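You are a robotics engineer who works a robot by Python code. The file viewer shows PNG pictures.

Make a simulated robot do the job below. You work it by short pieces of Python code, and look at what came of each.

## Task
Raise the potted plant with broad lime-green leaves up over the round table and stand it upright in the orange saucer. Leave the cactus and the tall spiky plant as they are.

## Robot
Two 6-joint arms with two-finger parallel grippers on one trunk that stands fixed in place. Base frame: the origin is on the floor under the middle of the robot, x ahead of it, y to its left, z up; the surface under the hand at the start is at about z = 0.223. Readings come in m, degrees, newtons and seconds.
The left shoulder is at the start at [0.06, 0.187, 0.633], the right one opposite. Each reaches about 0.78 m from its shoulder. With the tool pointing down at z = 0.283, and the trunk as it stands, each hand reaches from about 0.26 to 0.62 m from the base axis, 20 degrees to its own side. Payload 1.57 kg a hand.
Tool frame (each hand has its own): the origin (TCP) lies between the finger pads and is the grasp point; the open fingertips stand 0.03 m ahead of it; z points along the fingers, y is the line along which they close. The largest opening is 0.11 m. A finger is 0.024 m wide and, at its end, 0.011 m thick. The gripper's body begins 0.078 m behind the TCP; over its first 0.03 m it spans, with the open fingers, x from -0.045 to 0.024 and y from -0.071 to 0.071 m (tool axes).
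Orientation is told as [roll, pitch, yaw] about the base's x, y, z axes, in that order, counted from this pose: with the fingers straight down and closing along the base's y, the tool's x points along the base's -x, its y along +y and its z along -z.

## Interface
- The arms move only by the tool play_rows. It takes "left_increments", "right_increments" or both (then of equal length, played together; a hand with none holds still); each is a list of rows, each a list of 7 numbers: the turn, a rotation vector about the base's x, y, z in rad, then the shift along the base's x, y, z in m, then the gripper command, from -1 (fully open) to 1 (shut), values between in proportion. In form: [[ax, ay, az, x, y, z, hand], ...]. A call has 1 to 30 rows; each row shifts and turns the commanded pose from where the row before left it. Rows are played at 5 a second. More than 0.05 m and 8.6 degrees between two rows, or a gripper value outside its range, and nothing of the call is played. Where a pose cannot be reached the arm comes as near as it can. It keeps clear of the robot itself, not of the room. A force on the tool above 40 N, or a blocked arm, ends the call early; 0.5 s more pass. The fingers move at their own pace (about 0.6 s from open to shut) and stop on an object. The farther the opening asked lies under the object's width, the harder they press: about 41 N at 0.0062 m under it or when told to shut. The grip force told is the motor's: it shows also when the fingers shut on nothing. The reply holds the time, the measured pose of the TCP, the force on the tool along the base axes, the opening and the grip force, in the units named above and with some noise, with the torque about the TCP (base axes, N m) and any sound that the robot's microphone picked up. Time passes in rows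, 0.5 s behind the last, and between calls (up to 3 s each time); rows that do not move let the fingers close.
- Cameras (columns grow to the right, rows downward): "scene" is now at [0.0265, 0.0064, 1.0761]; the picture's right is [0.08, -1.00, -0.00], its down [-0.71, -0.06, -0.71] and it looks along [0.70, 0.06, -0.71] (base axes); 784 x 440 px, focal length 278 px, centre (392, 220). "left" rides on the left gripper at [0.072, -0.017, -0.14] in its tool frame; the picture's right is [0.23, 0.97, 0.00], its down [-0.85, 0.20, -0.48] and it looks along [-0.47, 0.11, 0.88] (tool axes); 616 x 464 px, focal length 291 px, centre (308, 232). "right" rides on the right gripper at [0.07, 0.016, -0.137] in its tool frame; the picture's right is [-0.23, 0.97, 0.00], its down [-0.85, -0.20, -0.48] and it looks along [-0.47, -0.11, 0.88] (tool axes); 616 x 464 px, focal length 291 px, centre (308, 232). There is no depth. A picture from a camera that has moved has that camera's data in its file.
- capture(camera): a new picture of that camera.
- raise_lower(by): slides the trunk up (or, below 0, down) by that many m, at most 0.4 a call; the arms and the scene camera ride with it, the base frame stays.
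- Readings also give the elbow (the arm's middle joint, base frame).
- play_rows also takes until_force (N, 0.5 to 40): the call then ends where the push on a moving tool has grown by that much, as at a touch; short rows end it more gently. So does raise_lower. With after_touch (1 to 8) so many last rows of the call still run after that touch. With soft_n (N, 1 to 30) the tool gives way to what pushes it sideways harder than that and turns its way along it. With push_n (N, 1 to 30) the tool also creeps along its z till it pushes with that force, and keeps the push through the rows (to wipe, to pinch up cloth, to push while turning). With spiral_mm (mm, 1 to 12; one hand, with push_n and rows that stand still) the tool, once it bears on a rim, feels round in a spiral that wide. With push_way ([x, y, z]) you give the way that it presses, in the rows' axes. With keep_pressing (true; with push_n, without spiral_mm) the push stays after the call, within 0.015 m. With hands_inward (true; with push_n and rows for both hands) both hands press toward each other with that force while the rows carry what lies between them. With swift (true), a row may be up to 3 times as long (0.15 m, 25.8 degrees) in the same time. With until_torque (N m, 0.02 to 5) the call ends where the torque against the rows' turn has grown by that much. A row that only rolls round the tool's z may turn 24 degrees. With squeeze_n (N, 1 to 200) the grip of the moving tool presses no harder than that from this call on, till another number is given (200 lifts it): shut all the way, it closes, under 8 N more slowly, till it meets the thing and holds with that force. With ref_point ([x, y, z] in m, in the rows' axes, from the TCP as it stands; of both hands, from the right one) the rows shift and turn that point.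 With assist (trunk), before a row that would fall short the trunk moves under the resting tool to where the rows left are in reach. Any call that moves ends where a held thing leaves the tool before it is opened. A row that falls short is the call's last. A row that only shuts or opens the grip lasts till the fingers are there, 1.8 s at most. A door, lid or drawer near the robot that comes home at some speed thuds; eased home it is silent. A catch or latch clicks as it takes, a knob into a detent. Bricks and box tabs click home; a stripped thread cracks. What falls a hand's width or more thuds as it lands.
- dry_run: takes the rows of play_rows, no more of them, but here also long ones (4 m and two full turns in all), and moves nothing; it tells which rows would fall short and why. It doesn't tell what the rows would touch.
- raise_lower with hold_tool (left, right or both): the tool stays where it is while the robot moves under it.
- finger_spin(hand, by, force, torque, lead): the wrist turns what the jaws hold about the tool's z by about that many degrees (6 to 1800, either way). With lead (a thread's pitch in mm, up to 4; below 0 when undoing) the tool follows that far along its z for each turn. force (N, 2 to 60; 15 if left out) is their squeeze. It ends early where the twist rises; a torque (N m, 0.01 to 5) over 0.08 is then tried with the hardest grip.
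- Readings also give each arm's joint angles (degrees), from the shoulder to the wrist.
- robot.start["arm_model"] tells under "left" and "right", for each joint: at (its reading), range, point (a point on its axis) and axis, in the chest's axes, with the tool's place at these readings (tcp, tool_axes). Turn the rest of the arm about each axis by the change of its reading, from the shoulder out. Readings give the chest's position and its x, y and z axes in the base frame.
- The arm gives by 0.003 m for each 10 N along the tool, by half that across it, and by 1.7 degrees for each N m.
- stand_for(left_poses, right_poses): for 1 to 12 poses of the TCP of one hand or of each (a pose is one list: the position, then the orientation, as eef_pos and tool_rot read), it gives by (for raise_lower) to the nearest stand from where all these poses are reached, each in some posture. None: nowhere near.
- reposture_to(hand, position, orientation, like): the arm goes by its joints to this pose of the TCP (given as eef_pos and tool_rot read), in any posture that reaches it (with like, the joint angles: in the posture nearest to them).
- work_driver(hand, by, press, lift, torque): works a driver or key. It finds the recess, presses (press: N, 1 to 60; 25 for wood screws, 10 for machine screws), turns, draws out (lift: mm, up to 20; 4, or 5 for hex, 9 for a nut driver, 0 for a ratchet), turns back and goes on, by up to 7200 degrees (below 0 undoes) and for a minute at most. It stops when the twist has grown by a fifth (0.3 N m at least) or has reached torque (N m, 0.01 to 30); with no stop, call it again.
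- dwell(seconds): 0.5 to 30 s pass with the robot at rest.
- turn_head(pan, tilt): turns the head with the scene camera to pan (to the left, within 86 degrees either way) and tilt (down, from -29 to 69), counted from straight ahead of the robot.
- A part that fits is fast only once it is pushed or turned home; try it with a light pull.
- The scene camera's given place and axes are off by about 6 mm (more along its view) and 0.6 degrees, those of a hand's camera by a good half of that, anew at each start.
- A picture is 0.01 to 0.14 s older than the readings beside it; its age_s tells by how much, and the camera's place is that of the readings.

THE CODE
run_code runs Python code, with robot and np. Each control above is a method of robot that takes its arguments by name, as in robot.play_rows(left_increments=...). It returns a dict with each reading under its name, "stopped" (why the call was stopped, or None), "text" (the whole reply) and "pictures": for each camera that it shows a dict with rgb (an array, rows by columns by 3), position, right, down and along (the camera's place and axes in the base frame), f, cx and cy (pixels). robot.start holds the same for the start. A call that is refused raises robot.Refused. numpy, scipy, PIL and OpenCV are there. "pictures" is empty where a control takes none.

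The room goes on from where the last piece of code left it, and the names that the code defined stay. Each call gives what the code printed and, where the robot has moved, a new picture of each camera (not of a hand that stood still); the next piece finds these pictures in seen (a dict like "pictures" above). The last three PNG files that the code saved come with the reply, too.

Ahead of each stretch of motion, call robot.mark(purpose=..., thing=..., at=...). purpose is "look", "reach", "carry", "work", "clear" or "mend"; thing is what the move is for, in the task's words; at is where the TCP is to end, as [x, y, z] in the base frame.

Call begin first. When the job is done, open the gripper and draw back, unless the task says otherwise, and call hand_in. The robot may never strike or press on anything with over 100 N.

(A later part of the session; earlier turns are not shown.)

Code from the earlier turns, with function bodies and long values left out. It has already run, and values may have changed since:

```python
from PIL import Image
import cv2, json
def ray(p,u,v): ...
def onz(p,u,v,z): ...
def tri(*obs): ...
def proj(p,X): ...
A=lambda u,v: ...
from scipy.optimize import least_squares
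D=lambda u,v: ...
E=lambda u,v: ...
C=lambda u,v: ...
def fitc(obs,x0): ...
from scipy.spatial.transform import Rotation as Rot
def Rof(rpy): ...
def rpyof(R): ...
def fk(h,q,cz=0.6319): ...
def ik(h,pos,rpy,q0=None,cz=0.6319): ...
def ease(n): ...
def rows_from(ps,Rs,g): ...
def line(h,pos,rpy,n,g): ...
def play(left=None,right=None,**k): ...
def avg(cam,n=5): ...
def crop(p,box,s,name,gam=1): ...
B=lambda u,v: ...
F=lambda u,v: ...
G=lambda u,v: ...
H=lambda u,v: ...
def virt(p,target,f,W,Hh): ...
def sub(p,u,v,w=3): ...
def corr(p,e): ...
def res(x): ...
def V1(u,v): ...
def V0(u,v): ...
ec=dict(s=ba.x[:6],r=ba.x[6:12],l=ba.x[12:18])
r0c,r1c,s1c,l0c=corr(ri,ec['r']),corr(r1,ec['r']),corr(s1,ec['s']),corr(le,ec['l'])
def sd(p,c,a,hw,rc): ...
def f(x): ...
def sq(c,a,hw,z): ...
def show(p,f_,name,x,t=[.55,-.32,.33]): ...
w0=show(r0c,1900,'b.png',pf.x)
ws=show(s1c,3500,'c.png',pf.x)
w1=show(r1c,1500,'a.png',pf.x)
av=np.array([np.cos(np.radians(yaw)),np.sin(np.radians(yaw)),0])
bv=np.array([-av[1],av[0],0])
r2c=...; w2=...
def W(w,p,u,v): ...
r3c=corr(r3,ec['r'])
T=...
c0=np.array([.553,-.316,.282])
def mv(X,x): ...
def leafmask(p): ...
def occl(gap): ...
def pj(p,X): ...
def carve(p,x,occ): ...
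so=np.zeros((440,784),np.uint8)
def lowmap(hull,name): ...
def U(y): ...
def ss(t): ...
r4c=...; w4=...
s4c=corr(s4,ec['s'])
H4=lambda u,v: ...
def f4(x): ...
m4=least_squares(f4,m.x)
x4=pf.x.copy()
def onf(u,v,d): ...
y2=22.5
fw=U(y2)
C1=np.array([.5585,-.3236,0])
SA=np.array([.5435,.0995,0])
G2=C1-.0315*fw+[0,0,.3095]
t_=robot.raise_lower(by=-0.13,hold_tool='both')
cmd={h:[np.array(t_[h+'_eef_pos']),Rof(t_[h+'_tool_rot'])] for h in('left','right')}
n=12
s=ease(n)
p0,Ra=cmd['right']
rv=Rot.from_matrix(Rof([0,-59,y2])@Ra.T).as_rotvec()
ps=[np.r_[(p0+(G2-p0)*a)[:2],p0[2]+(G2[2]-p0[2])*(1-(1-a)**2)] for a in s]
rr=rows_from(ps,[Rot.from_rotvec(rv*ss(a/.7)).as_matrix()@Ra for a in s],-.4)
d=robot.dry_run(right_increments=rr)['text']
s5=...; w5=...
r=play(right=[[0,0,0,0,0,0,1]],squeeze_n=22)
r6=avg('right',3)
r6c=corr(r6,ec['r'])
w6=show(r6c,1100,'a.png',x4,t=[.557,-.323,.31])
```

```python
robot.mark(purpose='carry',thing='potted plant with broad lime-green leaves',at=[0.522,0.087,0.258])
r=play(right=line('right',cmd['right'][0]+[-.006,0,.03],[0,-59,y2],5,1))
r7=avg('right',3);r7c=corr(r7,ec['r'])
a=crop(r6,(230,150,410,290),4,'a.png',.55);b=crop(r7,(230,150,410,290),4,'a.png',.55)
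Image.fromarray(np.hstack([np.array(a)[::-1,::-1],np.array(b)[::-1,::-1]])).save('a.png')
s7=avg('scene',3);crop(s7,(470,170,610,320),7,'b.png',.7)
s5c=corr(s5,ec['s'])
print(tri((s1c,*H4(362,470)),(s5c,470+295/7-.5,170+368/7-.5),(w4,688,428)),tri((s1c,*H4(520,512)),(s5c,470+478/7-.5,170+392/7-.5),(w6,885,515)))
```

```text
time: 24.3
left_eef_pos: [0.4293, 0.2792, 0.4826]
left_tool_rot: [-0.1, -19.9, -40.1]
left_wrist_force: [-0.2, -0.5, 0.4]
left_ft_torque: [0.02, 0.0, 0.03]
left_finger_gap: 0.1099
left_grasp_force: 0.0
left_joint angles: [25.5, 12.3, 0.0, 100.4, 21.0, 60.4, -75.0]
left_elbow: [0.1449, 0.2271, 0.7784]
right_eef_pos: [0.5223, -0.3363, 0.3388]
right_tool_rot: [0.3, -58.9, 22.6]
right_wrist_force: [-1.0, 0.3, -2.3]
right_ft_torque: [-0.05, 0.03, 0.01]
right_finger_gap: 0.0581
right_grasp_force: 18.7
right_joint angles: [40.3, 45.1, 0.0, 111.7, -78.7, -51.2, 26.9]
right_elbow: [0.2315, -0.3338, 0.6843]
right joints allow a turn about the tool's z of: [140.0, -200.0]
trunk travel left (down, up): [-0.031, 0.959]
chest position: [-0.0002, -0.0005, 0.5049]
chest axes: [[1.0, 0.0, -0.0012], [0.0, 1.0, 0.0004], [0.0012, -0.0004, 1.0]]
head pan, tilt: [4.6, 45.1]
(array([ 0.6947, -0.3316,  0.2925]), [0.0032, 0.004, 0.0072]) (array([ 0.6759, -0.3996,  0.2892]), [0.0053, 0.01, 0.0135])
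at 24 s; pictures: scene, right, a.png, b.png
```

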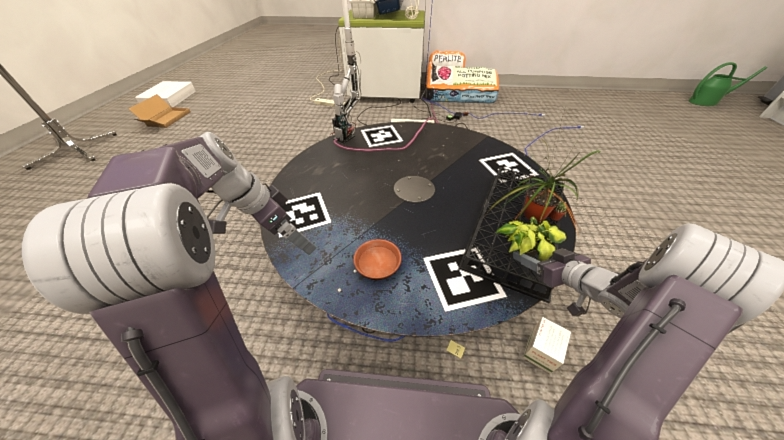

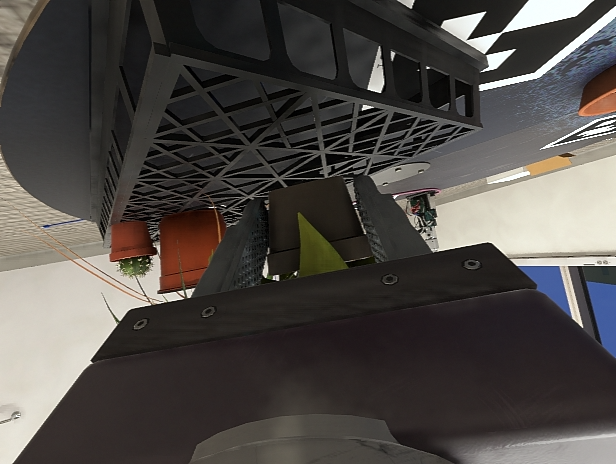

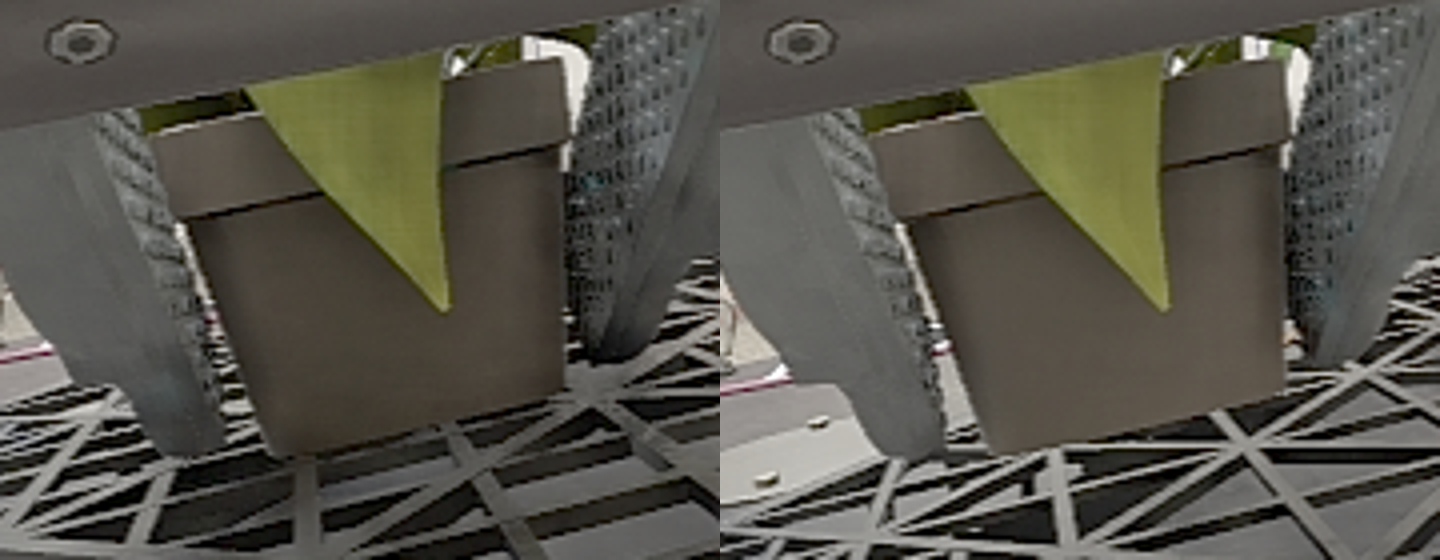

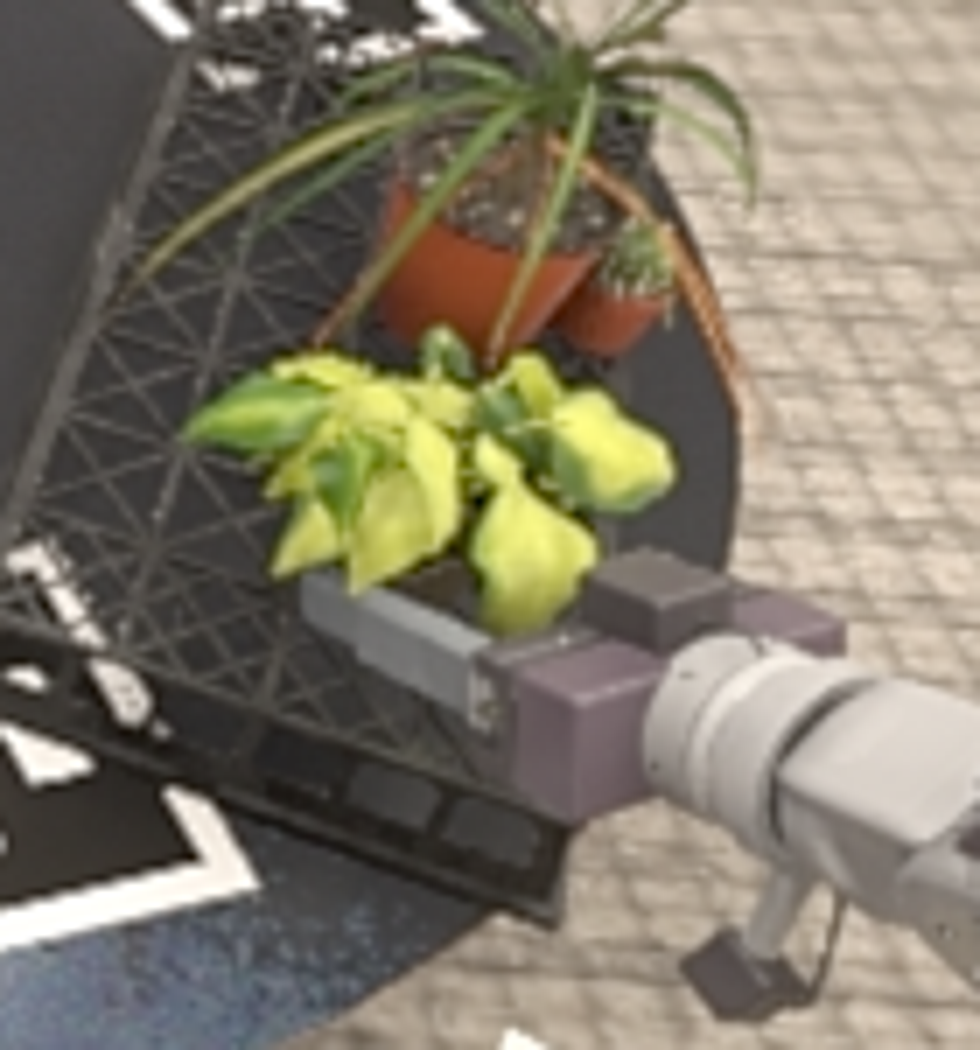

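```python
p0=cmd['right'][0];p3=SA-.028*U(30)+[0,0,.298]
p1=np.array([.505,-.325,.49]);p2=np.r_[p3[:2],.485]
n=26;s=ease(n)
ps=[(1-a)**3*p0+3*a*(1-a)**2*p1+3*a*a*(1-a)*p2+a**3*p3 for a in s]
rr=rows_from(ps,[Rof([0,-59,y2+(30-y2)*ss(a)]) for a in s],1)
print(max(p[2] for p in ps),max(np.linalg.norm(w[3:6]) for w in rr))
d=robot.dry_run(right_increments=rr)['text'];print(d)
if d.startswith('every'):
    r=play(right=rr)
    r8=avg('right',3);r8c=corr(r8,ec['r']);l8=avg('left',3);s8=avg('scene',3)
    crop(l8,(120,100,360,280),4,'a.png',.8);crop(s8,(300,190,460,340),6,'b.png',.8)
    w8=virt(r8c,[.543,.1,.26],600,1000,700);crop(w8,(0,0,1000,700),1,'c.png',.7)
```

```text
0.44558132138887185 0.037568247526255066
every row is in reach
time: 28.6
left_eef_pos: [0.4292, 0.2797, 0.4823]
left_tool_rot: [0.0, -19.9, -40.1]
left_wrist_force: [0.2, 0.5, -0.3]
left_ft_torque: [0.0, 0.03, -0.02]
left_finger_gap: 0.1099
left_grasp_force: 0.1
left_joint angles: [25.5, 12.3, 0.0, 100.4, 21.0, 60.4, -75.0]
left_elbow: [0.1449, 0.2271, 0.7784]
right_eef_pos: [0.5175, -0.0069, 0.4188]
right_tool_rot: [0.2, -58.8, 28.3]
right_wrist_force: [0.2, -0.8, 0.9]
right_ft_torque: [0.01, -0.02, 0.0]
right_finger_gap: 0.024
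right_grasp_force: 0.0
right_joint angles: [-16.4, 23.3, 0.0, 130.0, -19.2, -33.0, 10.1]
right_elbow: [0.1984, -0.149, 0.7557]
right joints allow a turn about the tool's z of: [160.0, -180.0]
trunk travel left (down, up): [-0.033, 0.957]
chest position: [-0.0003, -0.0, 0.5049]
chest axes: [[1.0, 0.0, -0.001], [0.0, 1.0, -0.0006], [0.001, 0.0006, 1.0]]
head pan, tilt: [4.6, 45.1]
heard: thud
stopped in row 17 (right hand): the held thing left the tool; the commanded pose is now the measured one
at 29 s; pictures: scene, right, a.png, b.png, c.png
```

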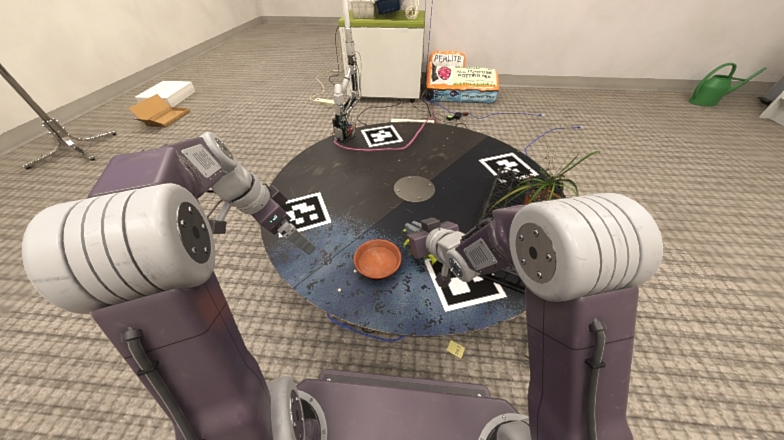

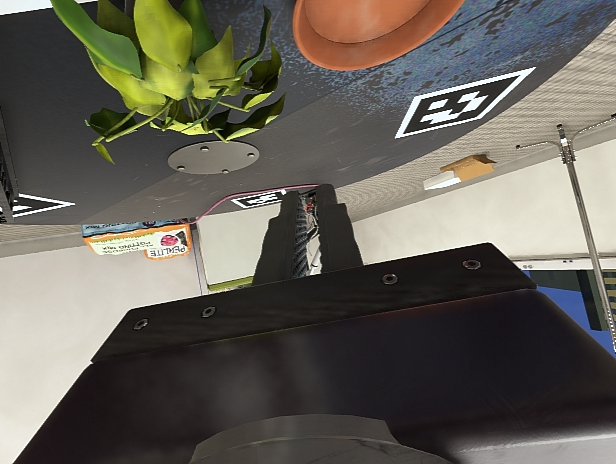

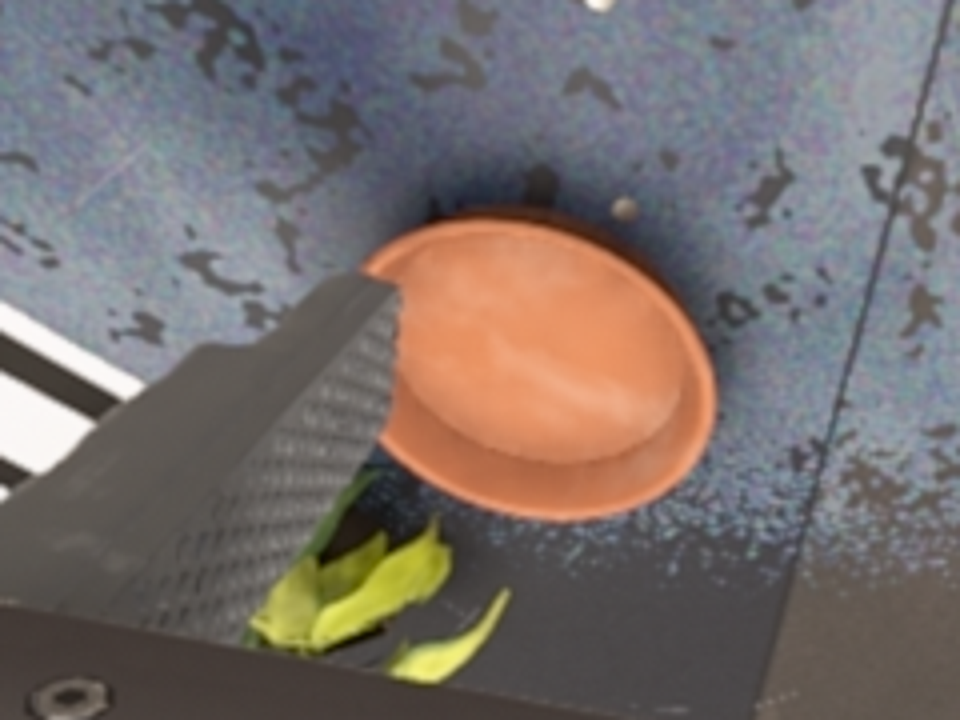

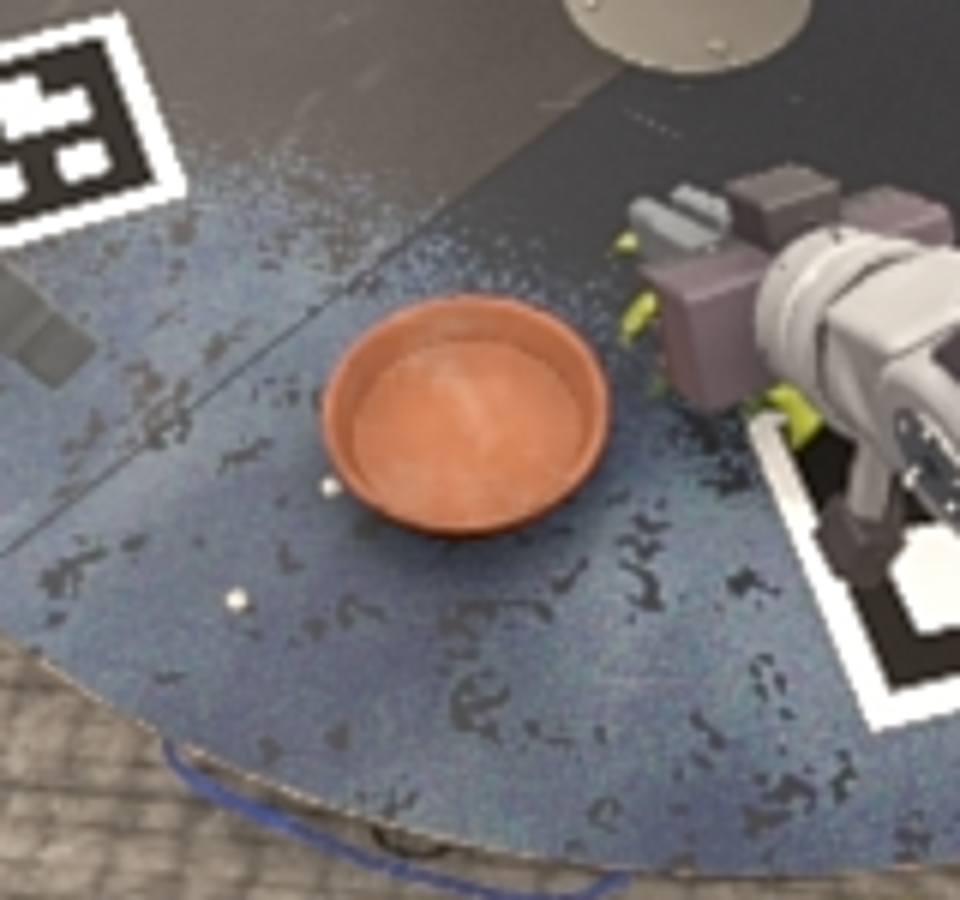

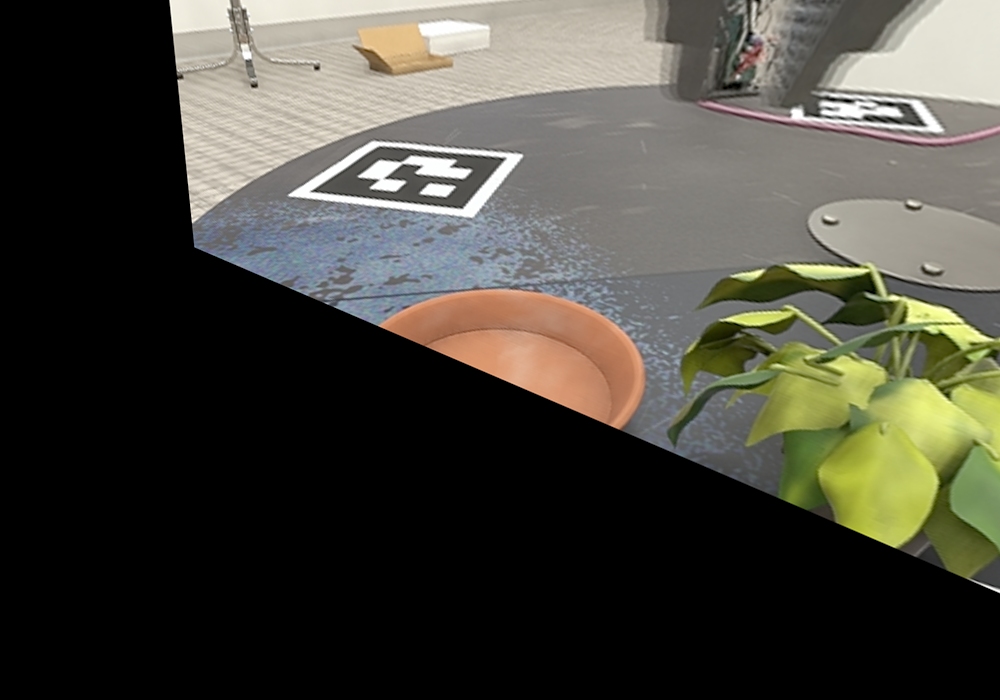

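```python
r8=avg('right',3);r8c=corr(r8,ec['r']);l8=avg('left',3);s8=avg('scene',3);l8c=corr(l8,ec['l']);s8c=corr(s8,ec['s'])
w8=virt(r8c,[.55,-.06,.28],1000,1000,850);crop(w8,(0,0,1000,850),1,'a.png',.6)
wl8=virt(l8c,[.55,-.06,.28],2200,1000,850);crop(wl8,(0,0,1000,850),1,'b.png',.6)
ws8=virt(s8c,[.55,-.06,.28],2800,1000,850);crop(ws8,(0,0,1000,850),1,'c.png',.6)
```

```text
at 29 s; pictures: a.png, b.png, c.png
```

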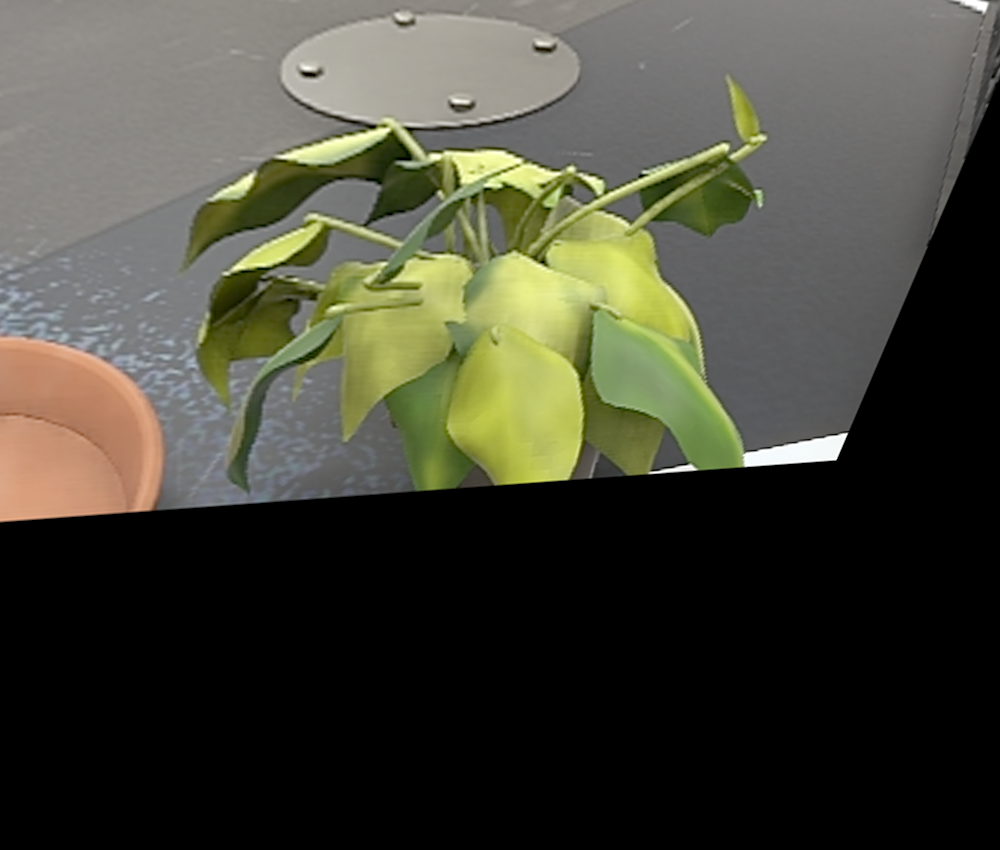

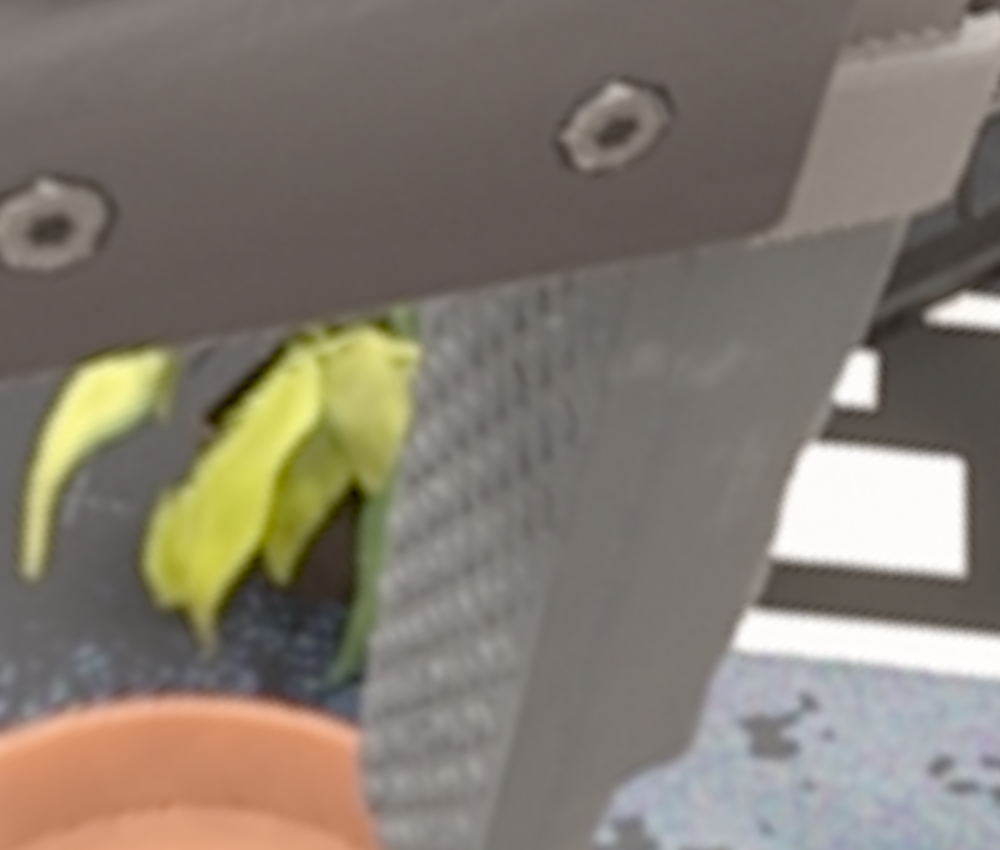

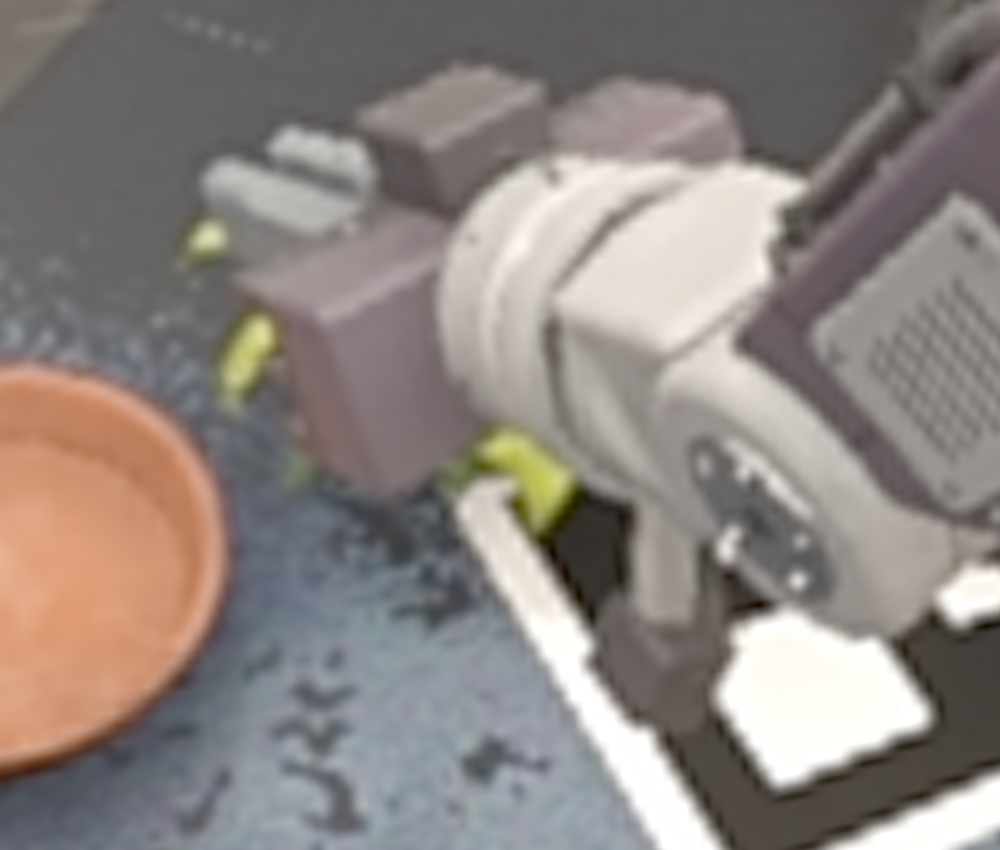

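```python
print('A',tri((w8,229,410),(wl8,207,652),(ws8,232,408)))
print('B',tri((w8,294,402),(wl8,282,585)))
print('C',tri((w8,180,273),(wl8,32,580),(ws8,183,265)))
print('D',tri((w8,248,491),(wl8,335,682),(ws8,293,482)))
print('E',tri((w8,345,442),(wl8,372,495)))
for z in(.25,.265,.28):print(z,onz(w8,345,442,z),onz(ws8,540,532,z),onz(w8,520,520,z),onz(w8,425,520,z))
for k,x in T.items():print(k,np.array([(x-c0)@av,(x-c0)@bv,x[2]-.281]))
```

```text
A (array([0.5874, 0.0203, 0.2514]), [0.0008, 0.0018, 0.0023])
B (array([ 0.579 , -0.0017,  0.2598]), [0.0013, 0.0013])
C (array([0.6243, 0.0365, 0.2745]), [0.0037, 0.0047, 0.0073])
D (array([0.5599, 0.0066, 0.2452]), [0.0017, 0.0028, 0.0034])
E (array([ 0.5608, -0.0219,  0.2719]), [0.0065, 0.0065])
0.25 [ 0.5762 -0.0156  0.25  ] [ 0.5302 -0.0699  0.25  ] [ 0.5485 -0.0652  0.25  ] [ 0.5472 -0.0411  0.25  ]
0.265 [ 0.5591 -0.0201  0.265 ] [ 0.5193 -0.0683  0.265 ] [ 0.5337 -0.0655  0.265 ] [ 0.5325 -0.0434  0.265 ]
0.28 [ 0.542  -0.0245  0.28  ] [ 0.5084 -0.0666  0.28  ] [ 0.5189 -0.0659  0.28  ] [ 0.5179 -0.0458  0.28  ]
T2 [-0.0585 -0.0028  0.0306]
T1 [-0.0454 -0.0259  0.0411]
T5 [-0.0499  0.0228  0.0449]
T3 [-0.0022 -0.0616  0.0248]
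T6 [-0.0369  0.0469  0.0338]
T4 [-0.059   0.0638  0.0375]
at 29 s; pictures: none, as the robot has not moved
```

```python
def unmv(p,x):
    R=Rot.from_rotvec([0,0,-x[2]]);q=dict(p);q['position']=c0+R.apply(p['position']-[x[0],x[1],0]-c0)
    for k in('right','down','along'):q[k]=R.apply(p[k])
    return q
w4o=unmv(w4,m4.x);s4o=unmv(s4c,m4.x);s5o=unmv(s5c,m4.x);w5o=unmv(w5,m4.x)
H5=lambda u,v:(470+u/7-.5,170+v/7-.5)
def loc(x): return np.array([(x-c0)@av,(x-c0)@bv,x[2]-.281])
Lm=dict(L1=tri((w1,283,236),(w0,328,505)),L2=tri((w1,306,226),(w0,338,455)),S7=tri((w1,625,143),(ws,580,185)),SA=tri((w1,490,148),(ws,465,155)),T8=tri((w1,415,462),(w2,615,358),(w0,452,620)))
for k,(x,e) in Lm.items():print(k,loc(x),e)
o8=dict(L1=(764,138),L2=(726,149),S7=(388,122),SA=(310,217),T8=(709,236))
def place(l,x): return np.array([x[0],x[1],.2235+x[5]])+Rot.from_rotvec([x[3],x[4],0]).apply(Rot.from_rotvec([0,0,x[2]]).apply(l))
for free in(0,1):
    ff=lambda x:np.concatenate([proj(w8,place(loc(Lm[k][0]),x))-uv for k,uv in o8.items()]+[x[3:5]*(1 if free else 1e4),x[5:]*1e4])
    m8=least_squares(ff,[.59,-.06,1.7,0,0,0]);print(m8.x,np.degrees(m8.x[2:5]),m8.fun.round())
```

```text
L1 [-0.0612 -0.001   0.1072] [0.0004, 0.0004]
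L2 [-0.0508  0.0024  0.1054] [0.0003, 0.0003]
S7 [ 0.0497 -0.0104  0.098 ] [0.0015, 0.0015]
SA [0.0562 0.0259 0.091 ] [0.0024, 0.0024]
T8 [-0.0545 -0.02    0.0695] [0.0007, 0.0009, 0.0011]
[ 0.6133 -0.0647  1.4202 -0.     -0.     -0.0016] [81.371  -0.0002 -0.0005] [ 15.  -3.   9.  -5. -29.  -3. -17. -16.  22.  -4.  -0.  -0. -16.]
[ 0.609  -0.0567  1.6859  0.1178  0.0349 -0.001 ] [96.5975  6.7476  1.9969] [ 17.   0.  18.  -2. -36.  -2.   5. -11.  -5.  -4.   0.   0. -10.]
at 29 s; pictures: none, as the robot has not moved
```

```python
tp=[.468,-.075,.30];tr=[0,-50,8]
print(ik('right',tp,tr,r['right_joint angles'],cz=.505))
p0,Ra=cmd['right'];rv=Rot.from_matrix(Rof(tr)@Ra.T).as_rotvec();n=9;s=ease(n)
ps=[np.r_[(p0+(tp-p0)*(1-(1-a)**1.6))[:2],p0[2]+(tp[2]-p0[2])*a] for a in s]
rr=rows_from(ps,[Rot.from_rotvec(rv*a).as_matrix()@Ra for a in s],-.6)
d=robot.dry_run(right_increments=rr)['text'];print(d)
if d.startswith('every'):
    robot.mark(purpose='mend',thing='potted plant with broad lime-green leaves',at=tp)
    r=play(right=rr)
    r9=avg('right',4);r9c=corr(r9,ec['r']);s9=avg('scene',4);s9c=corr(s9,ec['s'])
    w9=virt(r9c,[.6,-.06,.27],1400,1100,850);crop(w9,(0,0,1100,850),1,'a.png',.55)
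    ws9=virt(s9c,[.6,-.06,.28],3200,1000,850);crop(ws9,(0,0,1000,850),1,'b.png',.7)
```

```text
(array([-21. ,  38.9,   0. , 140.7,  13. , -49.5,  -0.1]), 0.0)
every row is in reach
time: 31.5
left_eef_pos: [0.4292, 0.2797, 0.4824]
left_tool_rot: [0.0, -19.9, -40.1]
left_wrist_force: [0.6, 0.3, 0.5]
left_ft_torque: [-0.02, -0.03, -0.03]
left_finger_gap: 0.1099
left_grasp_force: 0.1
left_joint angles: [25.5, 12.3, 0.0, 100.4, 21.0, 60.4, -75.0]
left_elbow: [0.1449, 0.2271, 0.7784]
right_eef_pos: [0.4691, -0.075, 0.3008]
right_tool_rot: [-0.2, -49.8, 8.2]
right_wrist_force: [-0.3, 0.0, -0.1]
right_ft_torque: [0.0, 0.0, -0.03]
right_finger_gap: 0.0884
right_grasp_force: 0.1
right_joint angles: [-20.9, 38.2, 0.0, 140.9, 13.1, -48.9, -0.4]
right_elbow: [0.2509, -0.1168, 0.7073]
right joints allow a turn about the tool's z of: [170.0, -170.0]
trunk travel left (down, up): [-0.033, 0.957]
chest position: [-0.0003, -0.0, 0.5049]
chest axes: [[1.0, 0.0, -0.001], [0.0, 1.0, -0.0007], [0.001, 0.0007, 1.0]]
head pan, tilt: [4.6, 45.1]
at 32 s; pictures: scene, right, a.png, b.png
```

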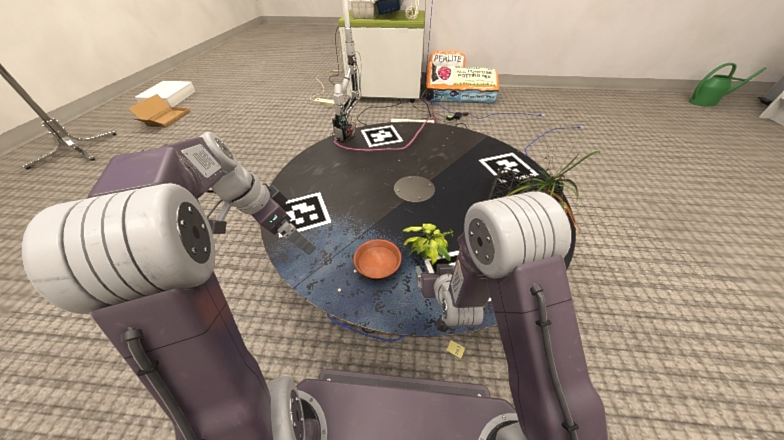

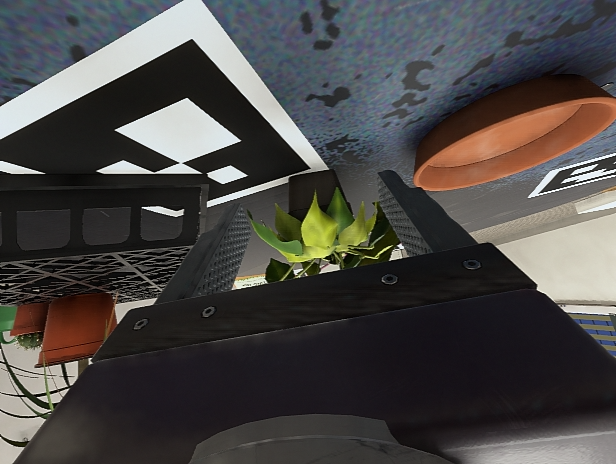

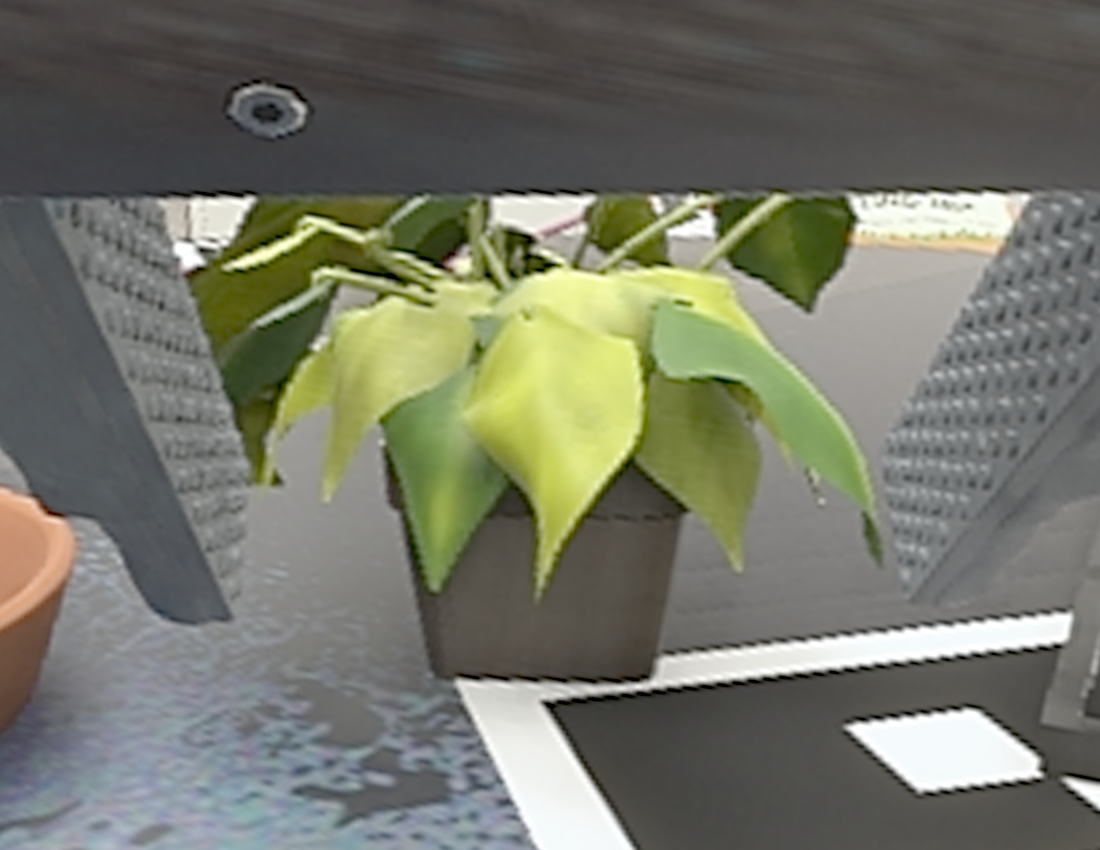

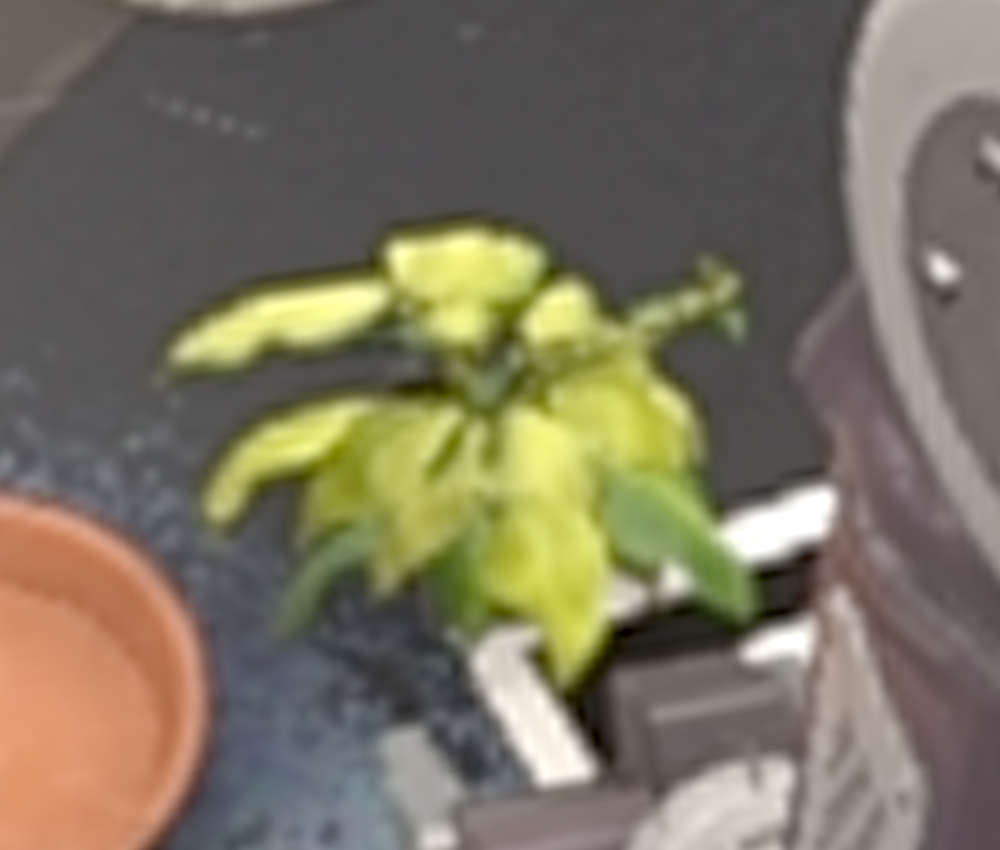

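```python
print([onz(w9,*a,.2235) for a in((436,677),(540,680),(651,678))])
o9=dict(T6=(738,573),T4=(881,567),T5=(822,503))
def ff(x):
    x=np.r_[x,0,0,0]
    return np.concatenate([proj(w9,place(loc(T[k]),x))-uv for k,uv in o9.items()]+[proj(w9,place(loc(Lm['T8'][0]),x))-(811,311),proj(w9,place([.0205,.021,0],x))-(432,675),proj(w9,place([-.0205,.021,0],x))-(655,676)]+[.5*(proj(w8,place(loc(Lm[k][0]),x))-o8[k]) for k in('L1','L2','T8')])
m9=least_squares(ff,[.6,-.06,1.6]);print(m9.x,np.degrees(m9.x[2]),m9.fun.round())
def loc9(X): return Rot.from_rotvec([0,0,-m9.x[2]]).apply(X-[m9.x[0],m9.x[1],.2235])
N=dict(E=tri((w9,326,503),(w8,345,442),(ws9,383,598)),B=tri((w9,268,465),(w8,294,402),(wl8,282,585)),G=tri((w9,434,594),(ws9,470,640)),Y=tri((w9,538,603),(ws9,565,692)),T4=tri((w9,881,567),(ws9,750,622)),
 A=tri((w8,229,410),(wl8,207,652),(ws8,232,408)),C=tri((w8,180,273),(wl8,32,580),(ws9,158,382)),D=tri((w8,248,491),(wl8,335,682),(ws9,278,635)),T8=tri((w9,811,311),(w8,709,236)),Ys=tri((w9,530,313),(w8,496,330)),T4s=tri((w9,680,303),(w8,612,311)),T4c=tri((w9,668,378),(w8,603,402)))
for k,(x,e) in N.items():print(k,x,loc9(x),e)
```

```text
[array([ 0.5727, -0.0387,  0.2235]), array([ 0.5728, -0.0599,  0.2235]), array([ 0.5753, -0.0823,  0.2235])]
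[ 0.5941 -0.0611  1.5636] 89.58816323389647 [  3.  -6.   3.  16. -17. -31.   1.   0.  13.   1.  -8.   7.   5.   5.
   2.   5.   3.   5.]
E [ 0.5553 -0.0218  0.2661] [0.039  0.0391 0.0426] [0.001, 0.002, 0.0014]
B [ 0.5785 -0.0024  0.2624] [0.0586 0.016  0.0389] [0.0037, 0.0005, 0.0034]
G [ 0.5481 -0.0442  0.251 ] [0.0166 0.0461 0.0275] [0.0017, 0.0017]
Y [ 0.5213 -0.066   0.2599] [-0.0054  0.0727  0.0364] [0.0024, 0.0024]
T4 [ 0.5389 -0.1207  0.2606] [-0.06    0.0548  0.0371] [0.0002, 0.0002]
A [0.5874 0.0203 0.2514] [0.0814 0.0073 0.0279] [0.0008, 0.0018, 0.0023]
C [0.6241 0.0369 0.2746] [ 0.0982 -0.0293  0.0511] [0.0032, 0.0045, 0.0068]
D [0.5593 0.0074 0.2452] [0.0683 0.0353 0.0217] [0.0011, 0.0022, 0.0019]
T8 [ 0.6219 -0.1158  0.2917] [-0.0545 -0.0282  0.0682] [0.0007, 0.0007]
Ys [ 0.5602 -0.0589  0.3001] [0.002  0.0339 0.0766] [0.0003, 0.0003]
T4s [ 0.5681 -0.0859  0.301 ] [-0.025   0.0258  0.0775] [0.0004, 0.0004]
T4c [ 0.5458 -0.0837  0.2914] [-0.0229  0.0481  0.0679] [0.0003, 0.0003]
at 32 s; pictures: none, as the robot has not moved
```

```python
ga,gb,gz=np.meshgrid(np.arange(-.1,.11,.002),np.arange(-.1,.1,.002),np.arange(.016,.14,.002),indexing='ij')
Lf=np.c_[ga.ravel(),gb.ravel(),gz.ravel()]
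def toW(L,ps_): return Rot.from_rotvec([0,0,ps_[3]]).apply(L)+ps_[:3]
PA=np.array([.553,-.316,.281,np.radians(-50)]);PB=PA+[m4.x[0],m4.x[1],0,m4.x[2]];PC=np.array([.5948,-.0605,.2235,np.radians(91.5)])
potL=np.array(sq(np.zeros(2),0,.023,0)+sq(np.zeros(2),0,.030,.05))
def poly(shape,*qs):
    m_=np.zeros(shape,np.uint8)
    for q in qs: cv2.fillPoly(m_,[np.array(q,np.int32)],1)
    return m_>0
def carve2(p,ps_,occ,dil=1):
    X=toW(Lf,ps_);u,v=pj(p,X);Hh,Ww=p['rgb'].shape[:2];out=(u<0)|(v<0)|(u>Ww-1)|(v>Hh-1)
    u=u.round().astype(int).clip(0,Ww-1);v=v.round().astype(int).clip(0,Hh-1)
    pot=toW(potL,ps_);pm=np.zeros((Hh,Ww),np.uint8);cv2.fillConvexPoly(pm,cv2.convexHull(np.c_[pj(p,pot)].round().astype(np.int32)),1)
    beh=np.linalg.norm(X-p['position'],axis=1)>np.linalg.norm(pot.mean(0)-p['position'])
    a=np.asarray(p['rgb'],float);lm=(a[...,1]>a[...,2]+6)&(a[...,1]>a[...,0]*.95)&(a[...,1]>1.2*a[...,2])
    if dil: lm=cv2.dilate(lm.astype(np.uint8),np.ones((3,3),np.uint8))>0
    return out|(lm|occ)[v,u]|((pm[v,u]>0)&beh)
no=np.zeros((440,784),bool)
so5=poly((440,784),[(506,257),(530,262),(548,252),(590,262),(600,320),(500,290)])
so9=poly((440,784),[(418,274),(450,270),(458,235),(470,200),(600,200),(600,340),(418,340)])
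lo8=poly((464,616),[(0,464),(0,270),(60,262),(168,186),(208,167),(221,172),(212,228),(182,259),(616,320),(616,464)])
VV=[(r0c,PA,occl(.11),1),(r1c,PA,occl(.11),1),(r2c,PA,occl(.087),1),(s1c,PA,so>0,0),(r3c,PB,occl(.087),1),(r4c,PB,occl(.087)|np.roll(occl(.087),7,1)|np.roll(occl(.087),-8,1),1),(s4c,PB,no,0),(s5c,PB,so5,0),(r8c,PC,np.zeros((464,616),bool),1),(r9c,PC,occl(.087),1),(s9c,PC,so9,0),(l8c,PC,lo8,1)]
hull=np.all([carve2(*a) for a in VV],0).reshape(ga.shape)
def hmap(low,name):
    ok=(low>0)&(low<.9)
    im=cv2.applyColorMap(((low-.02)/.1*255).clip(0,255).astype(np.uint8),cv2.COLORMAP_JET)[...,::-1]//2+127;im[~ok]=255
    na,nb=low.shape;im=cv2.resize(np.ascontiguousarray(im[::-1,::-1]),(nb*10,na*10),interpolation=cv2.INTER_NEAREST)
    cv2.rectangle(im,((nb-1-65)*10+5,(na-1-65)*10+5),((nb-1-35)*10+5,(na-1-35)*10+5),(0,0,0),2)
    for i in range(2,na,3):
        for j in range(2,nb,3):
            if ok[i,j]: cv2.putText(im,str(int(round(low[i,j]*1000))),(int((nb-1-j)*10-5),int((na-1-i)*10+9)),0,.4,(0,0,0),1)
    Image.fromarray(im).save(name)
hmap(np.where(hull,gz,1).min(2),'a.png');hmap(np.where(hull,gz,0).max(2),'b.png')
```

```text
at 32 s; pictures: a.png, b.png
```

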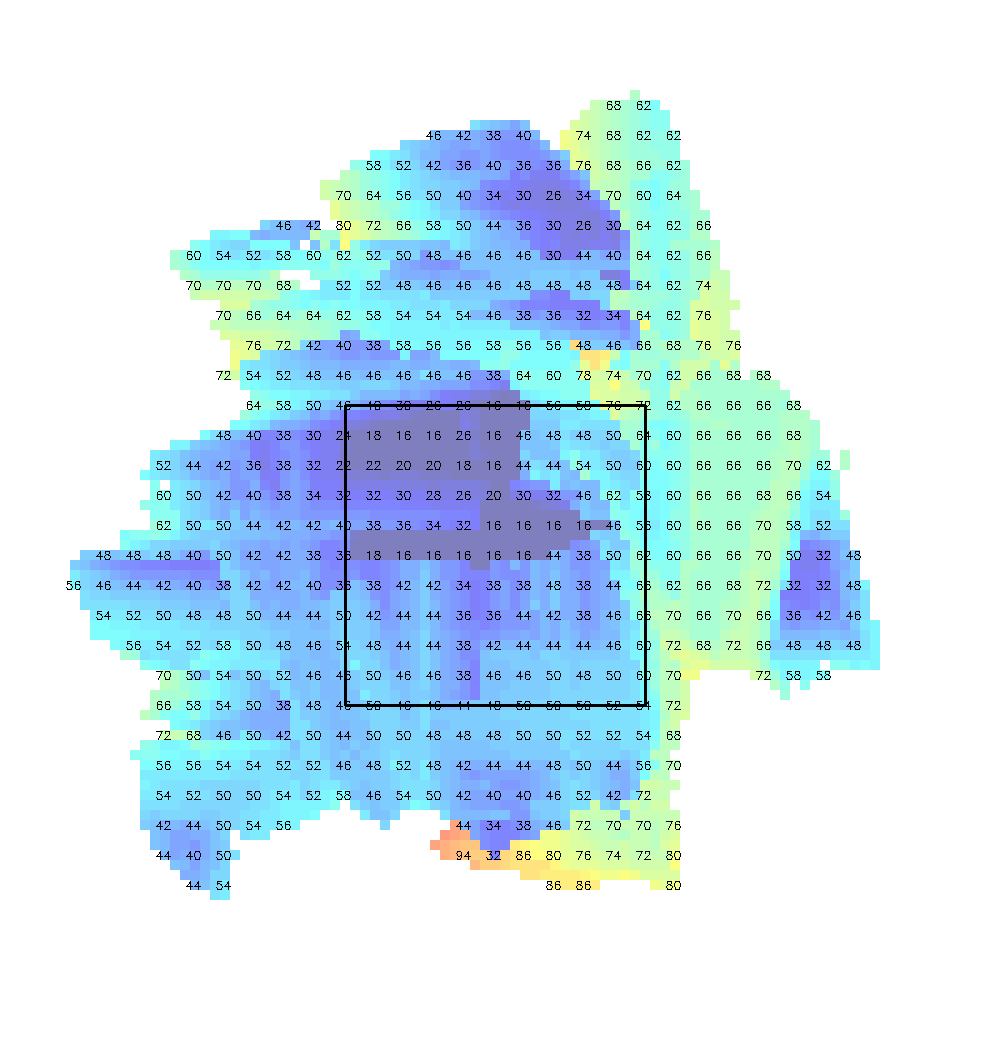

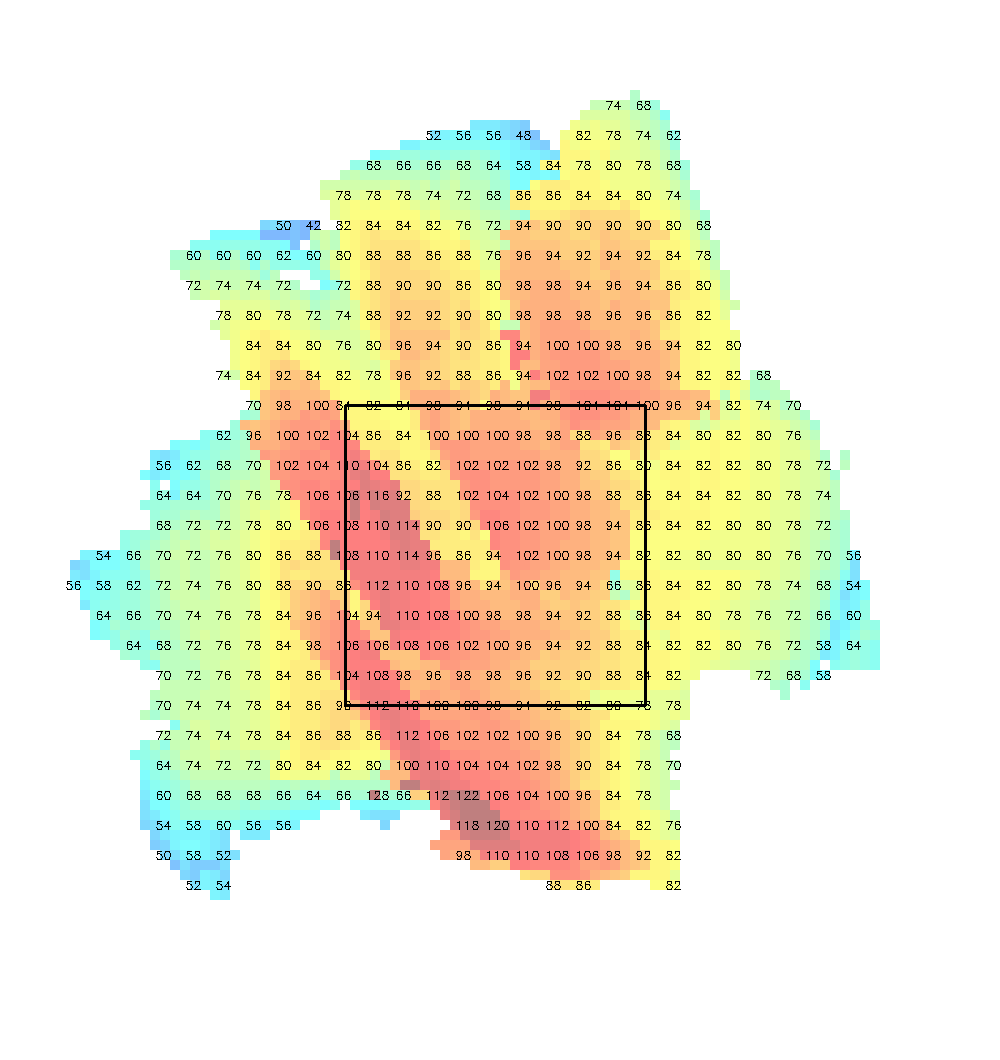

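```python
print('tray corner',tri((r0c,*B(876,268)[1:]),(r2c,461,66),(r9c,199,243)),proj(r9c,[.5458,-.1664,.2835]))
Q=toW(np.array([0,-.019,0]),PC);F0=toW(np.array([-.070,.047,.055]),PC)
def pushpose(phi):
    y=12-37*ss(phi/160);ref=Q+Rot.from_euler('z',-phi,degrees=True).apply(F0-Q)
    return ref-.007*U(y)+[0,0,.008],[0,-40,y]
HL=Lf[hull.ravel()]
def boxd(Pt,lo,hi): return np.linalg.norm(np.maximum(np.maximum(np.array(lo)-Pt,Pt-np.array(hi)),0),axis=1)
q=r['right_joint angles']
for phi in range(0,181,20):
    p,a=pushpose(phi);pc=np.r_[Q+Rot.from_euler('z',-phi,degrees=True).apply(PC[:3]-Q),PC[3]-np.radians(phi)]
    Pt=(toW(HL,pc)-p)@Rof(a)
    q,e=ik('right',p,a,q,cz=.505)
    print(phi,p,np.round(a[2]),pc[:2],'shaft',boxd(Pt,[-.012,-.017,-.078],[.012,.017,-.025]).min().round(3),'body',boxd(Pt,[-.045,-.071,-.15],[.024,.071,-.078]).min().round(3),q,e)
```

```text
tray corner (array([ 0.5471, -0.1656,  0.2817]), [0.0006, 0.002, 0.0017]) [196.5566 246.8505]
0 [ 0.5428 -0.1332  0.2865] 12.0 [ 0.5948 -0.0605] shaft 0.021 body 0.055 [ -3.7  41.6   0.  118.5 -15.5 -20.4   8.2] 0.0
20 [ 0.5221 -0.1067  0.2865] 10.0 [ 0.5958 -0.054 ] shaft 0.026 body 0.058 [ -9.6  39.9   0.  123.3  -1.4 -23.1   0.7] 0.0
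40 [ 0.5116 -0.0745  0.2865] 6.0 [ 0.5989 -0.0482] shaft 0.031 body 0.059 [-17.9  39.8   0.  123.6  18.6 -23.9  -8.1] 0.0
60 [ 0.5126 -0.0403  0.2865] 0.0 [ 0.6039 -0.0438] shaft 0.033 body 0.058 [-26.2  41.5   0.  118.6  44.7 -23.4 -21.8] 0.0
80 [ 0.5251 -0.0085  0.2865] -6.0 [ 0.61   -0.0414] shaft 0.034 body 0.056 [-32.3  45.2   0.  108.5  74.8 -24.6 -41.7] 0.0
100 [0.5475 0.0172 0.2865] -13.0 [ 0.6166 -0.0412] shaft 0.034 body 0.052 [-35.5  50.9   0.   94.4 100.5 -29.4 -60.8] 0.0
120 [0.5772 0.0337 0.2865] -19.0 [ 0.6229 -0.0433] shaft 0.029 body 0.044 [-36.3  58.    0.   77.5 117.7 -36.7 -75. ] 0.0
140 [0.6104 0.0389 0.2865] -23.0 [ 0.628  -0.0474] shaft 0.023 body 0.035 [-35.2  66.2   0.   59.  128.4 -44.3 -86.4] 0.0
160 [0.6432 0.0323 0.2865] -25.0 [ 0.6315 -0.053 ] shaft 0.017 body 0.024 [-32.8  74.9   0.   40.  135.5 -50.8 -97.5] 0.0
180 [0.6716 0.0147 0.2865] -25.0 [ 0.6328 -0.0595] shaft 0.008 body 0.014 [ -29.5   82.9    0.    22.9  140.5  -55.  -107.9] 0.0021
at 32 s; pictures: none, as the robot has not moved
```

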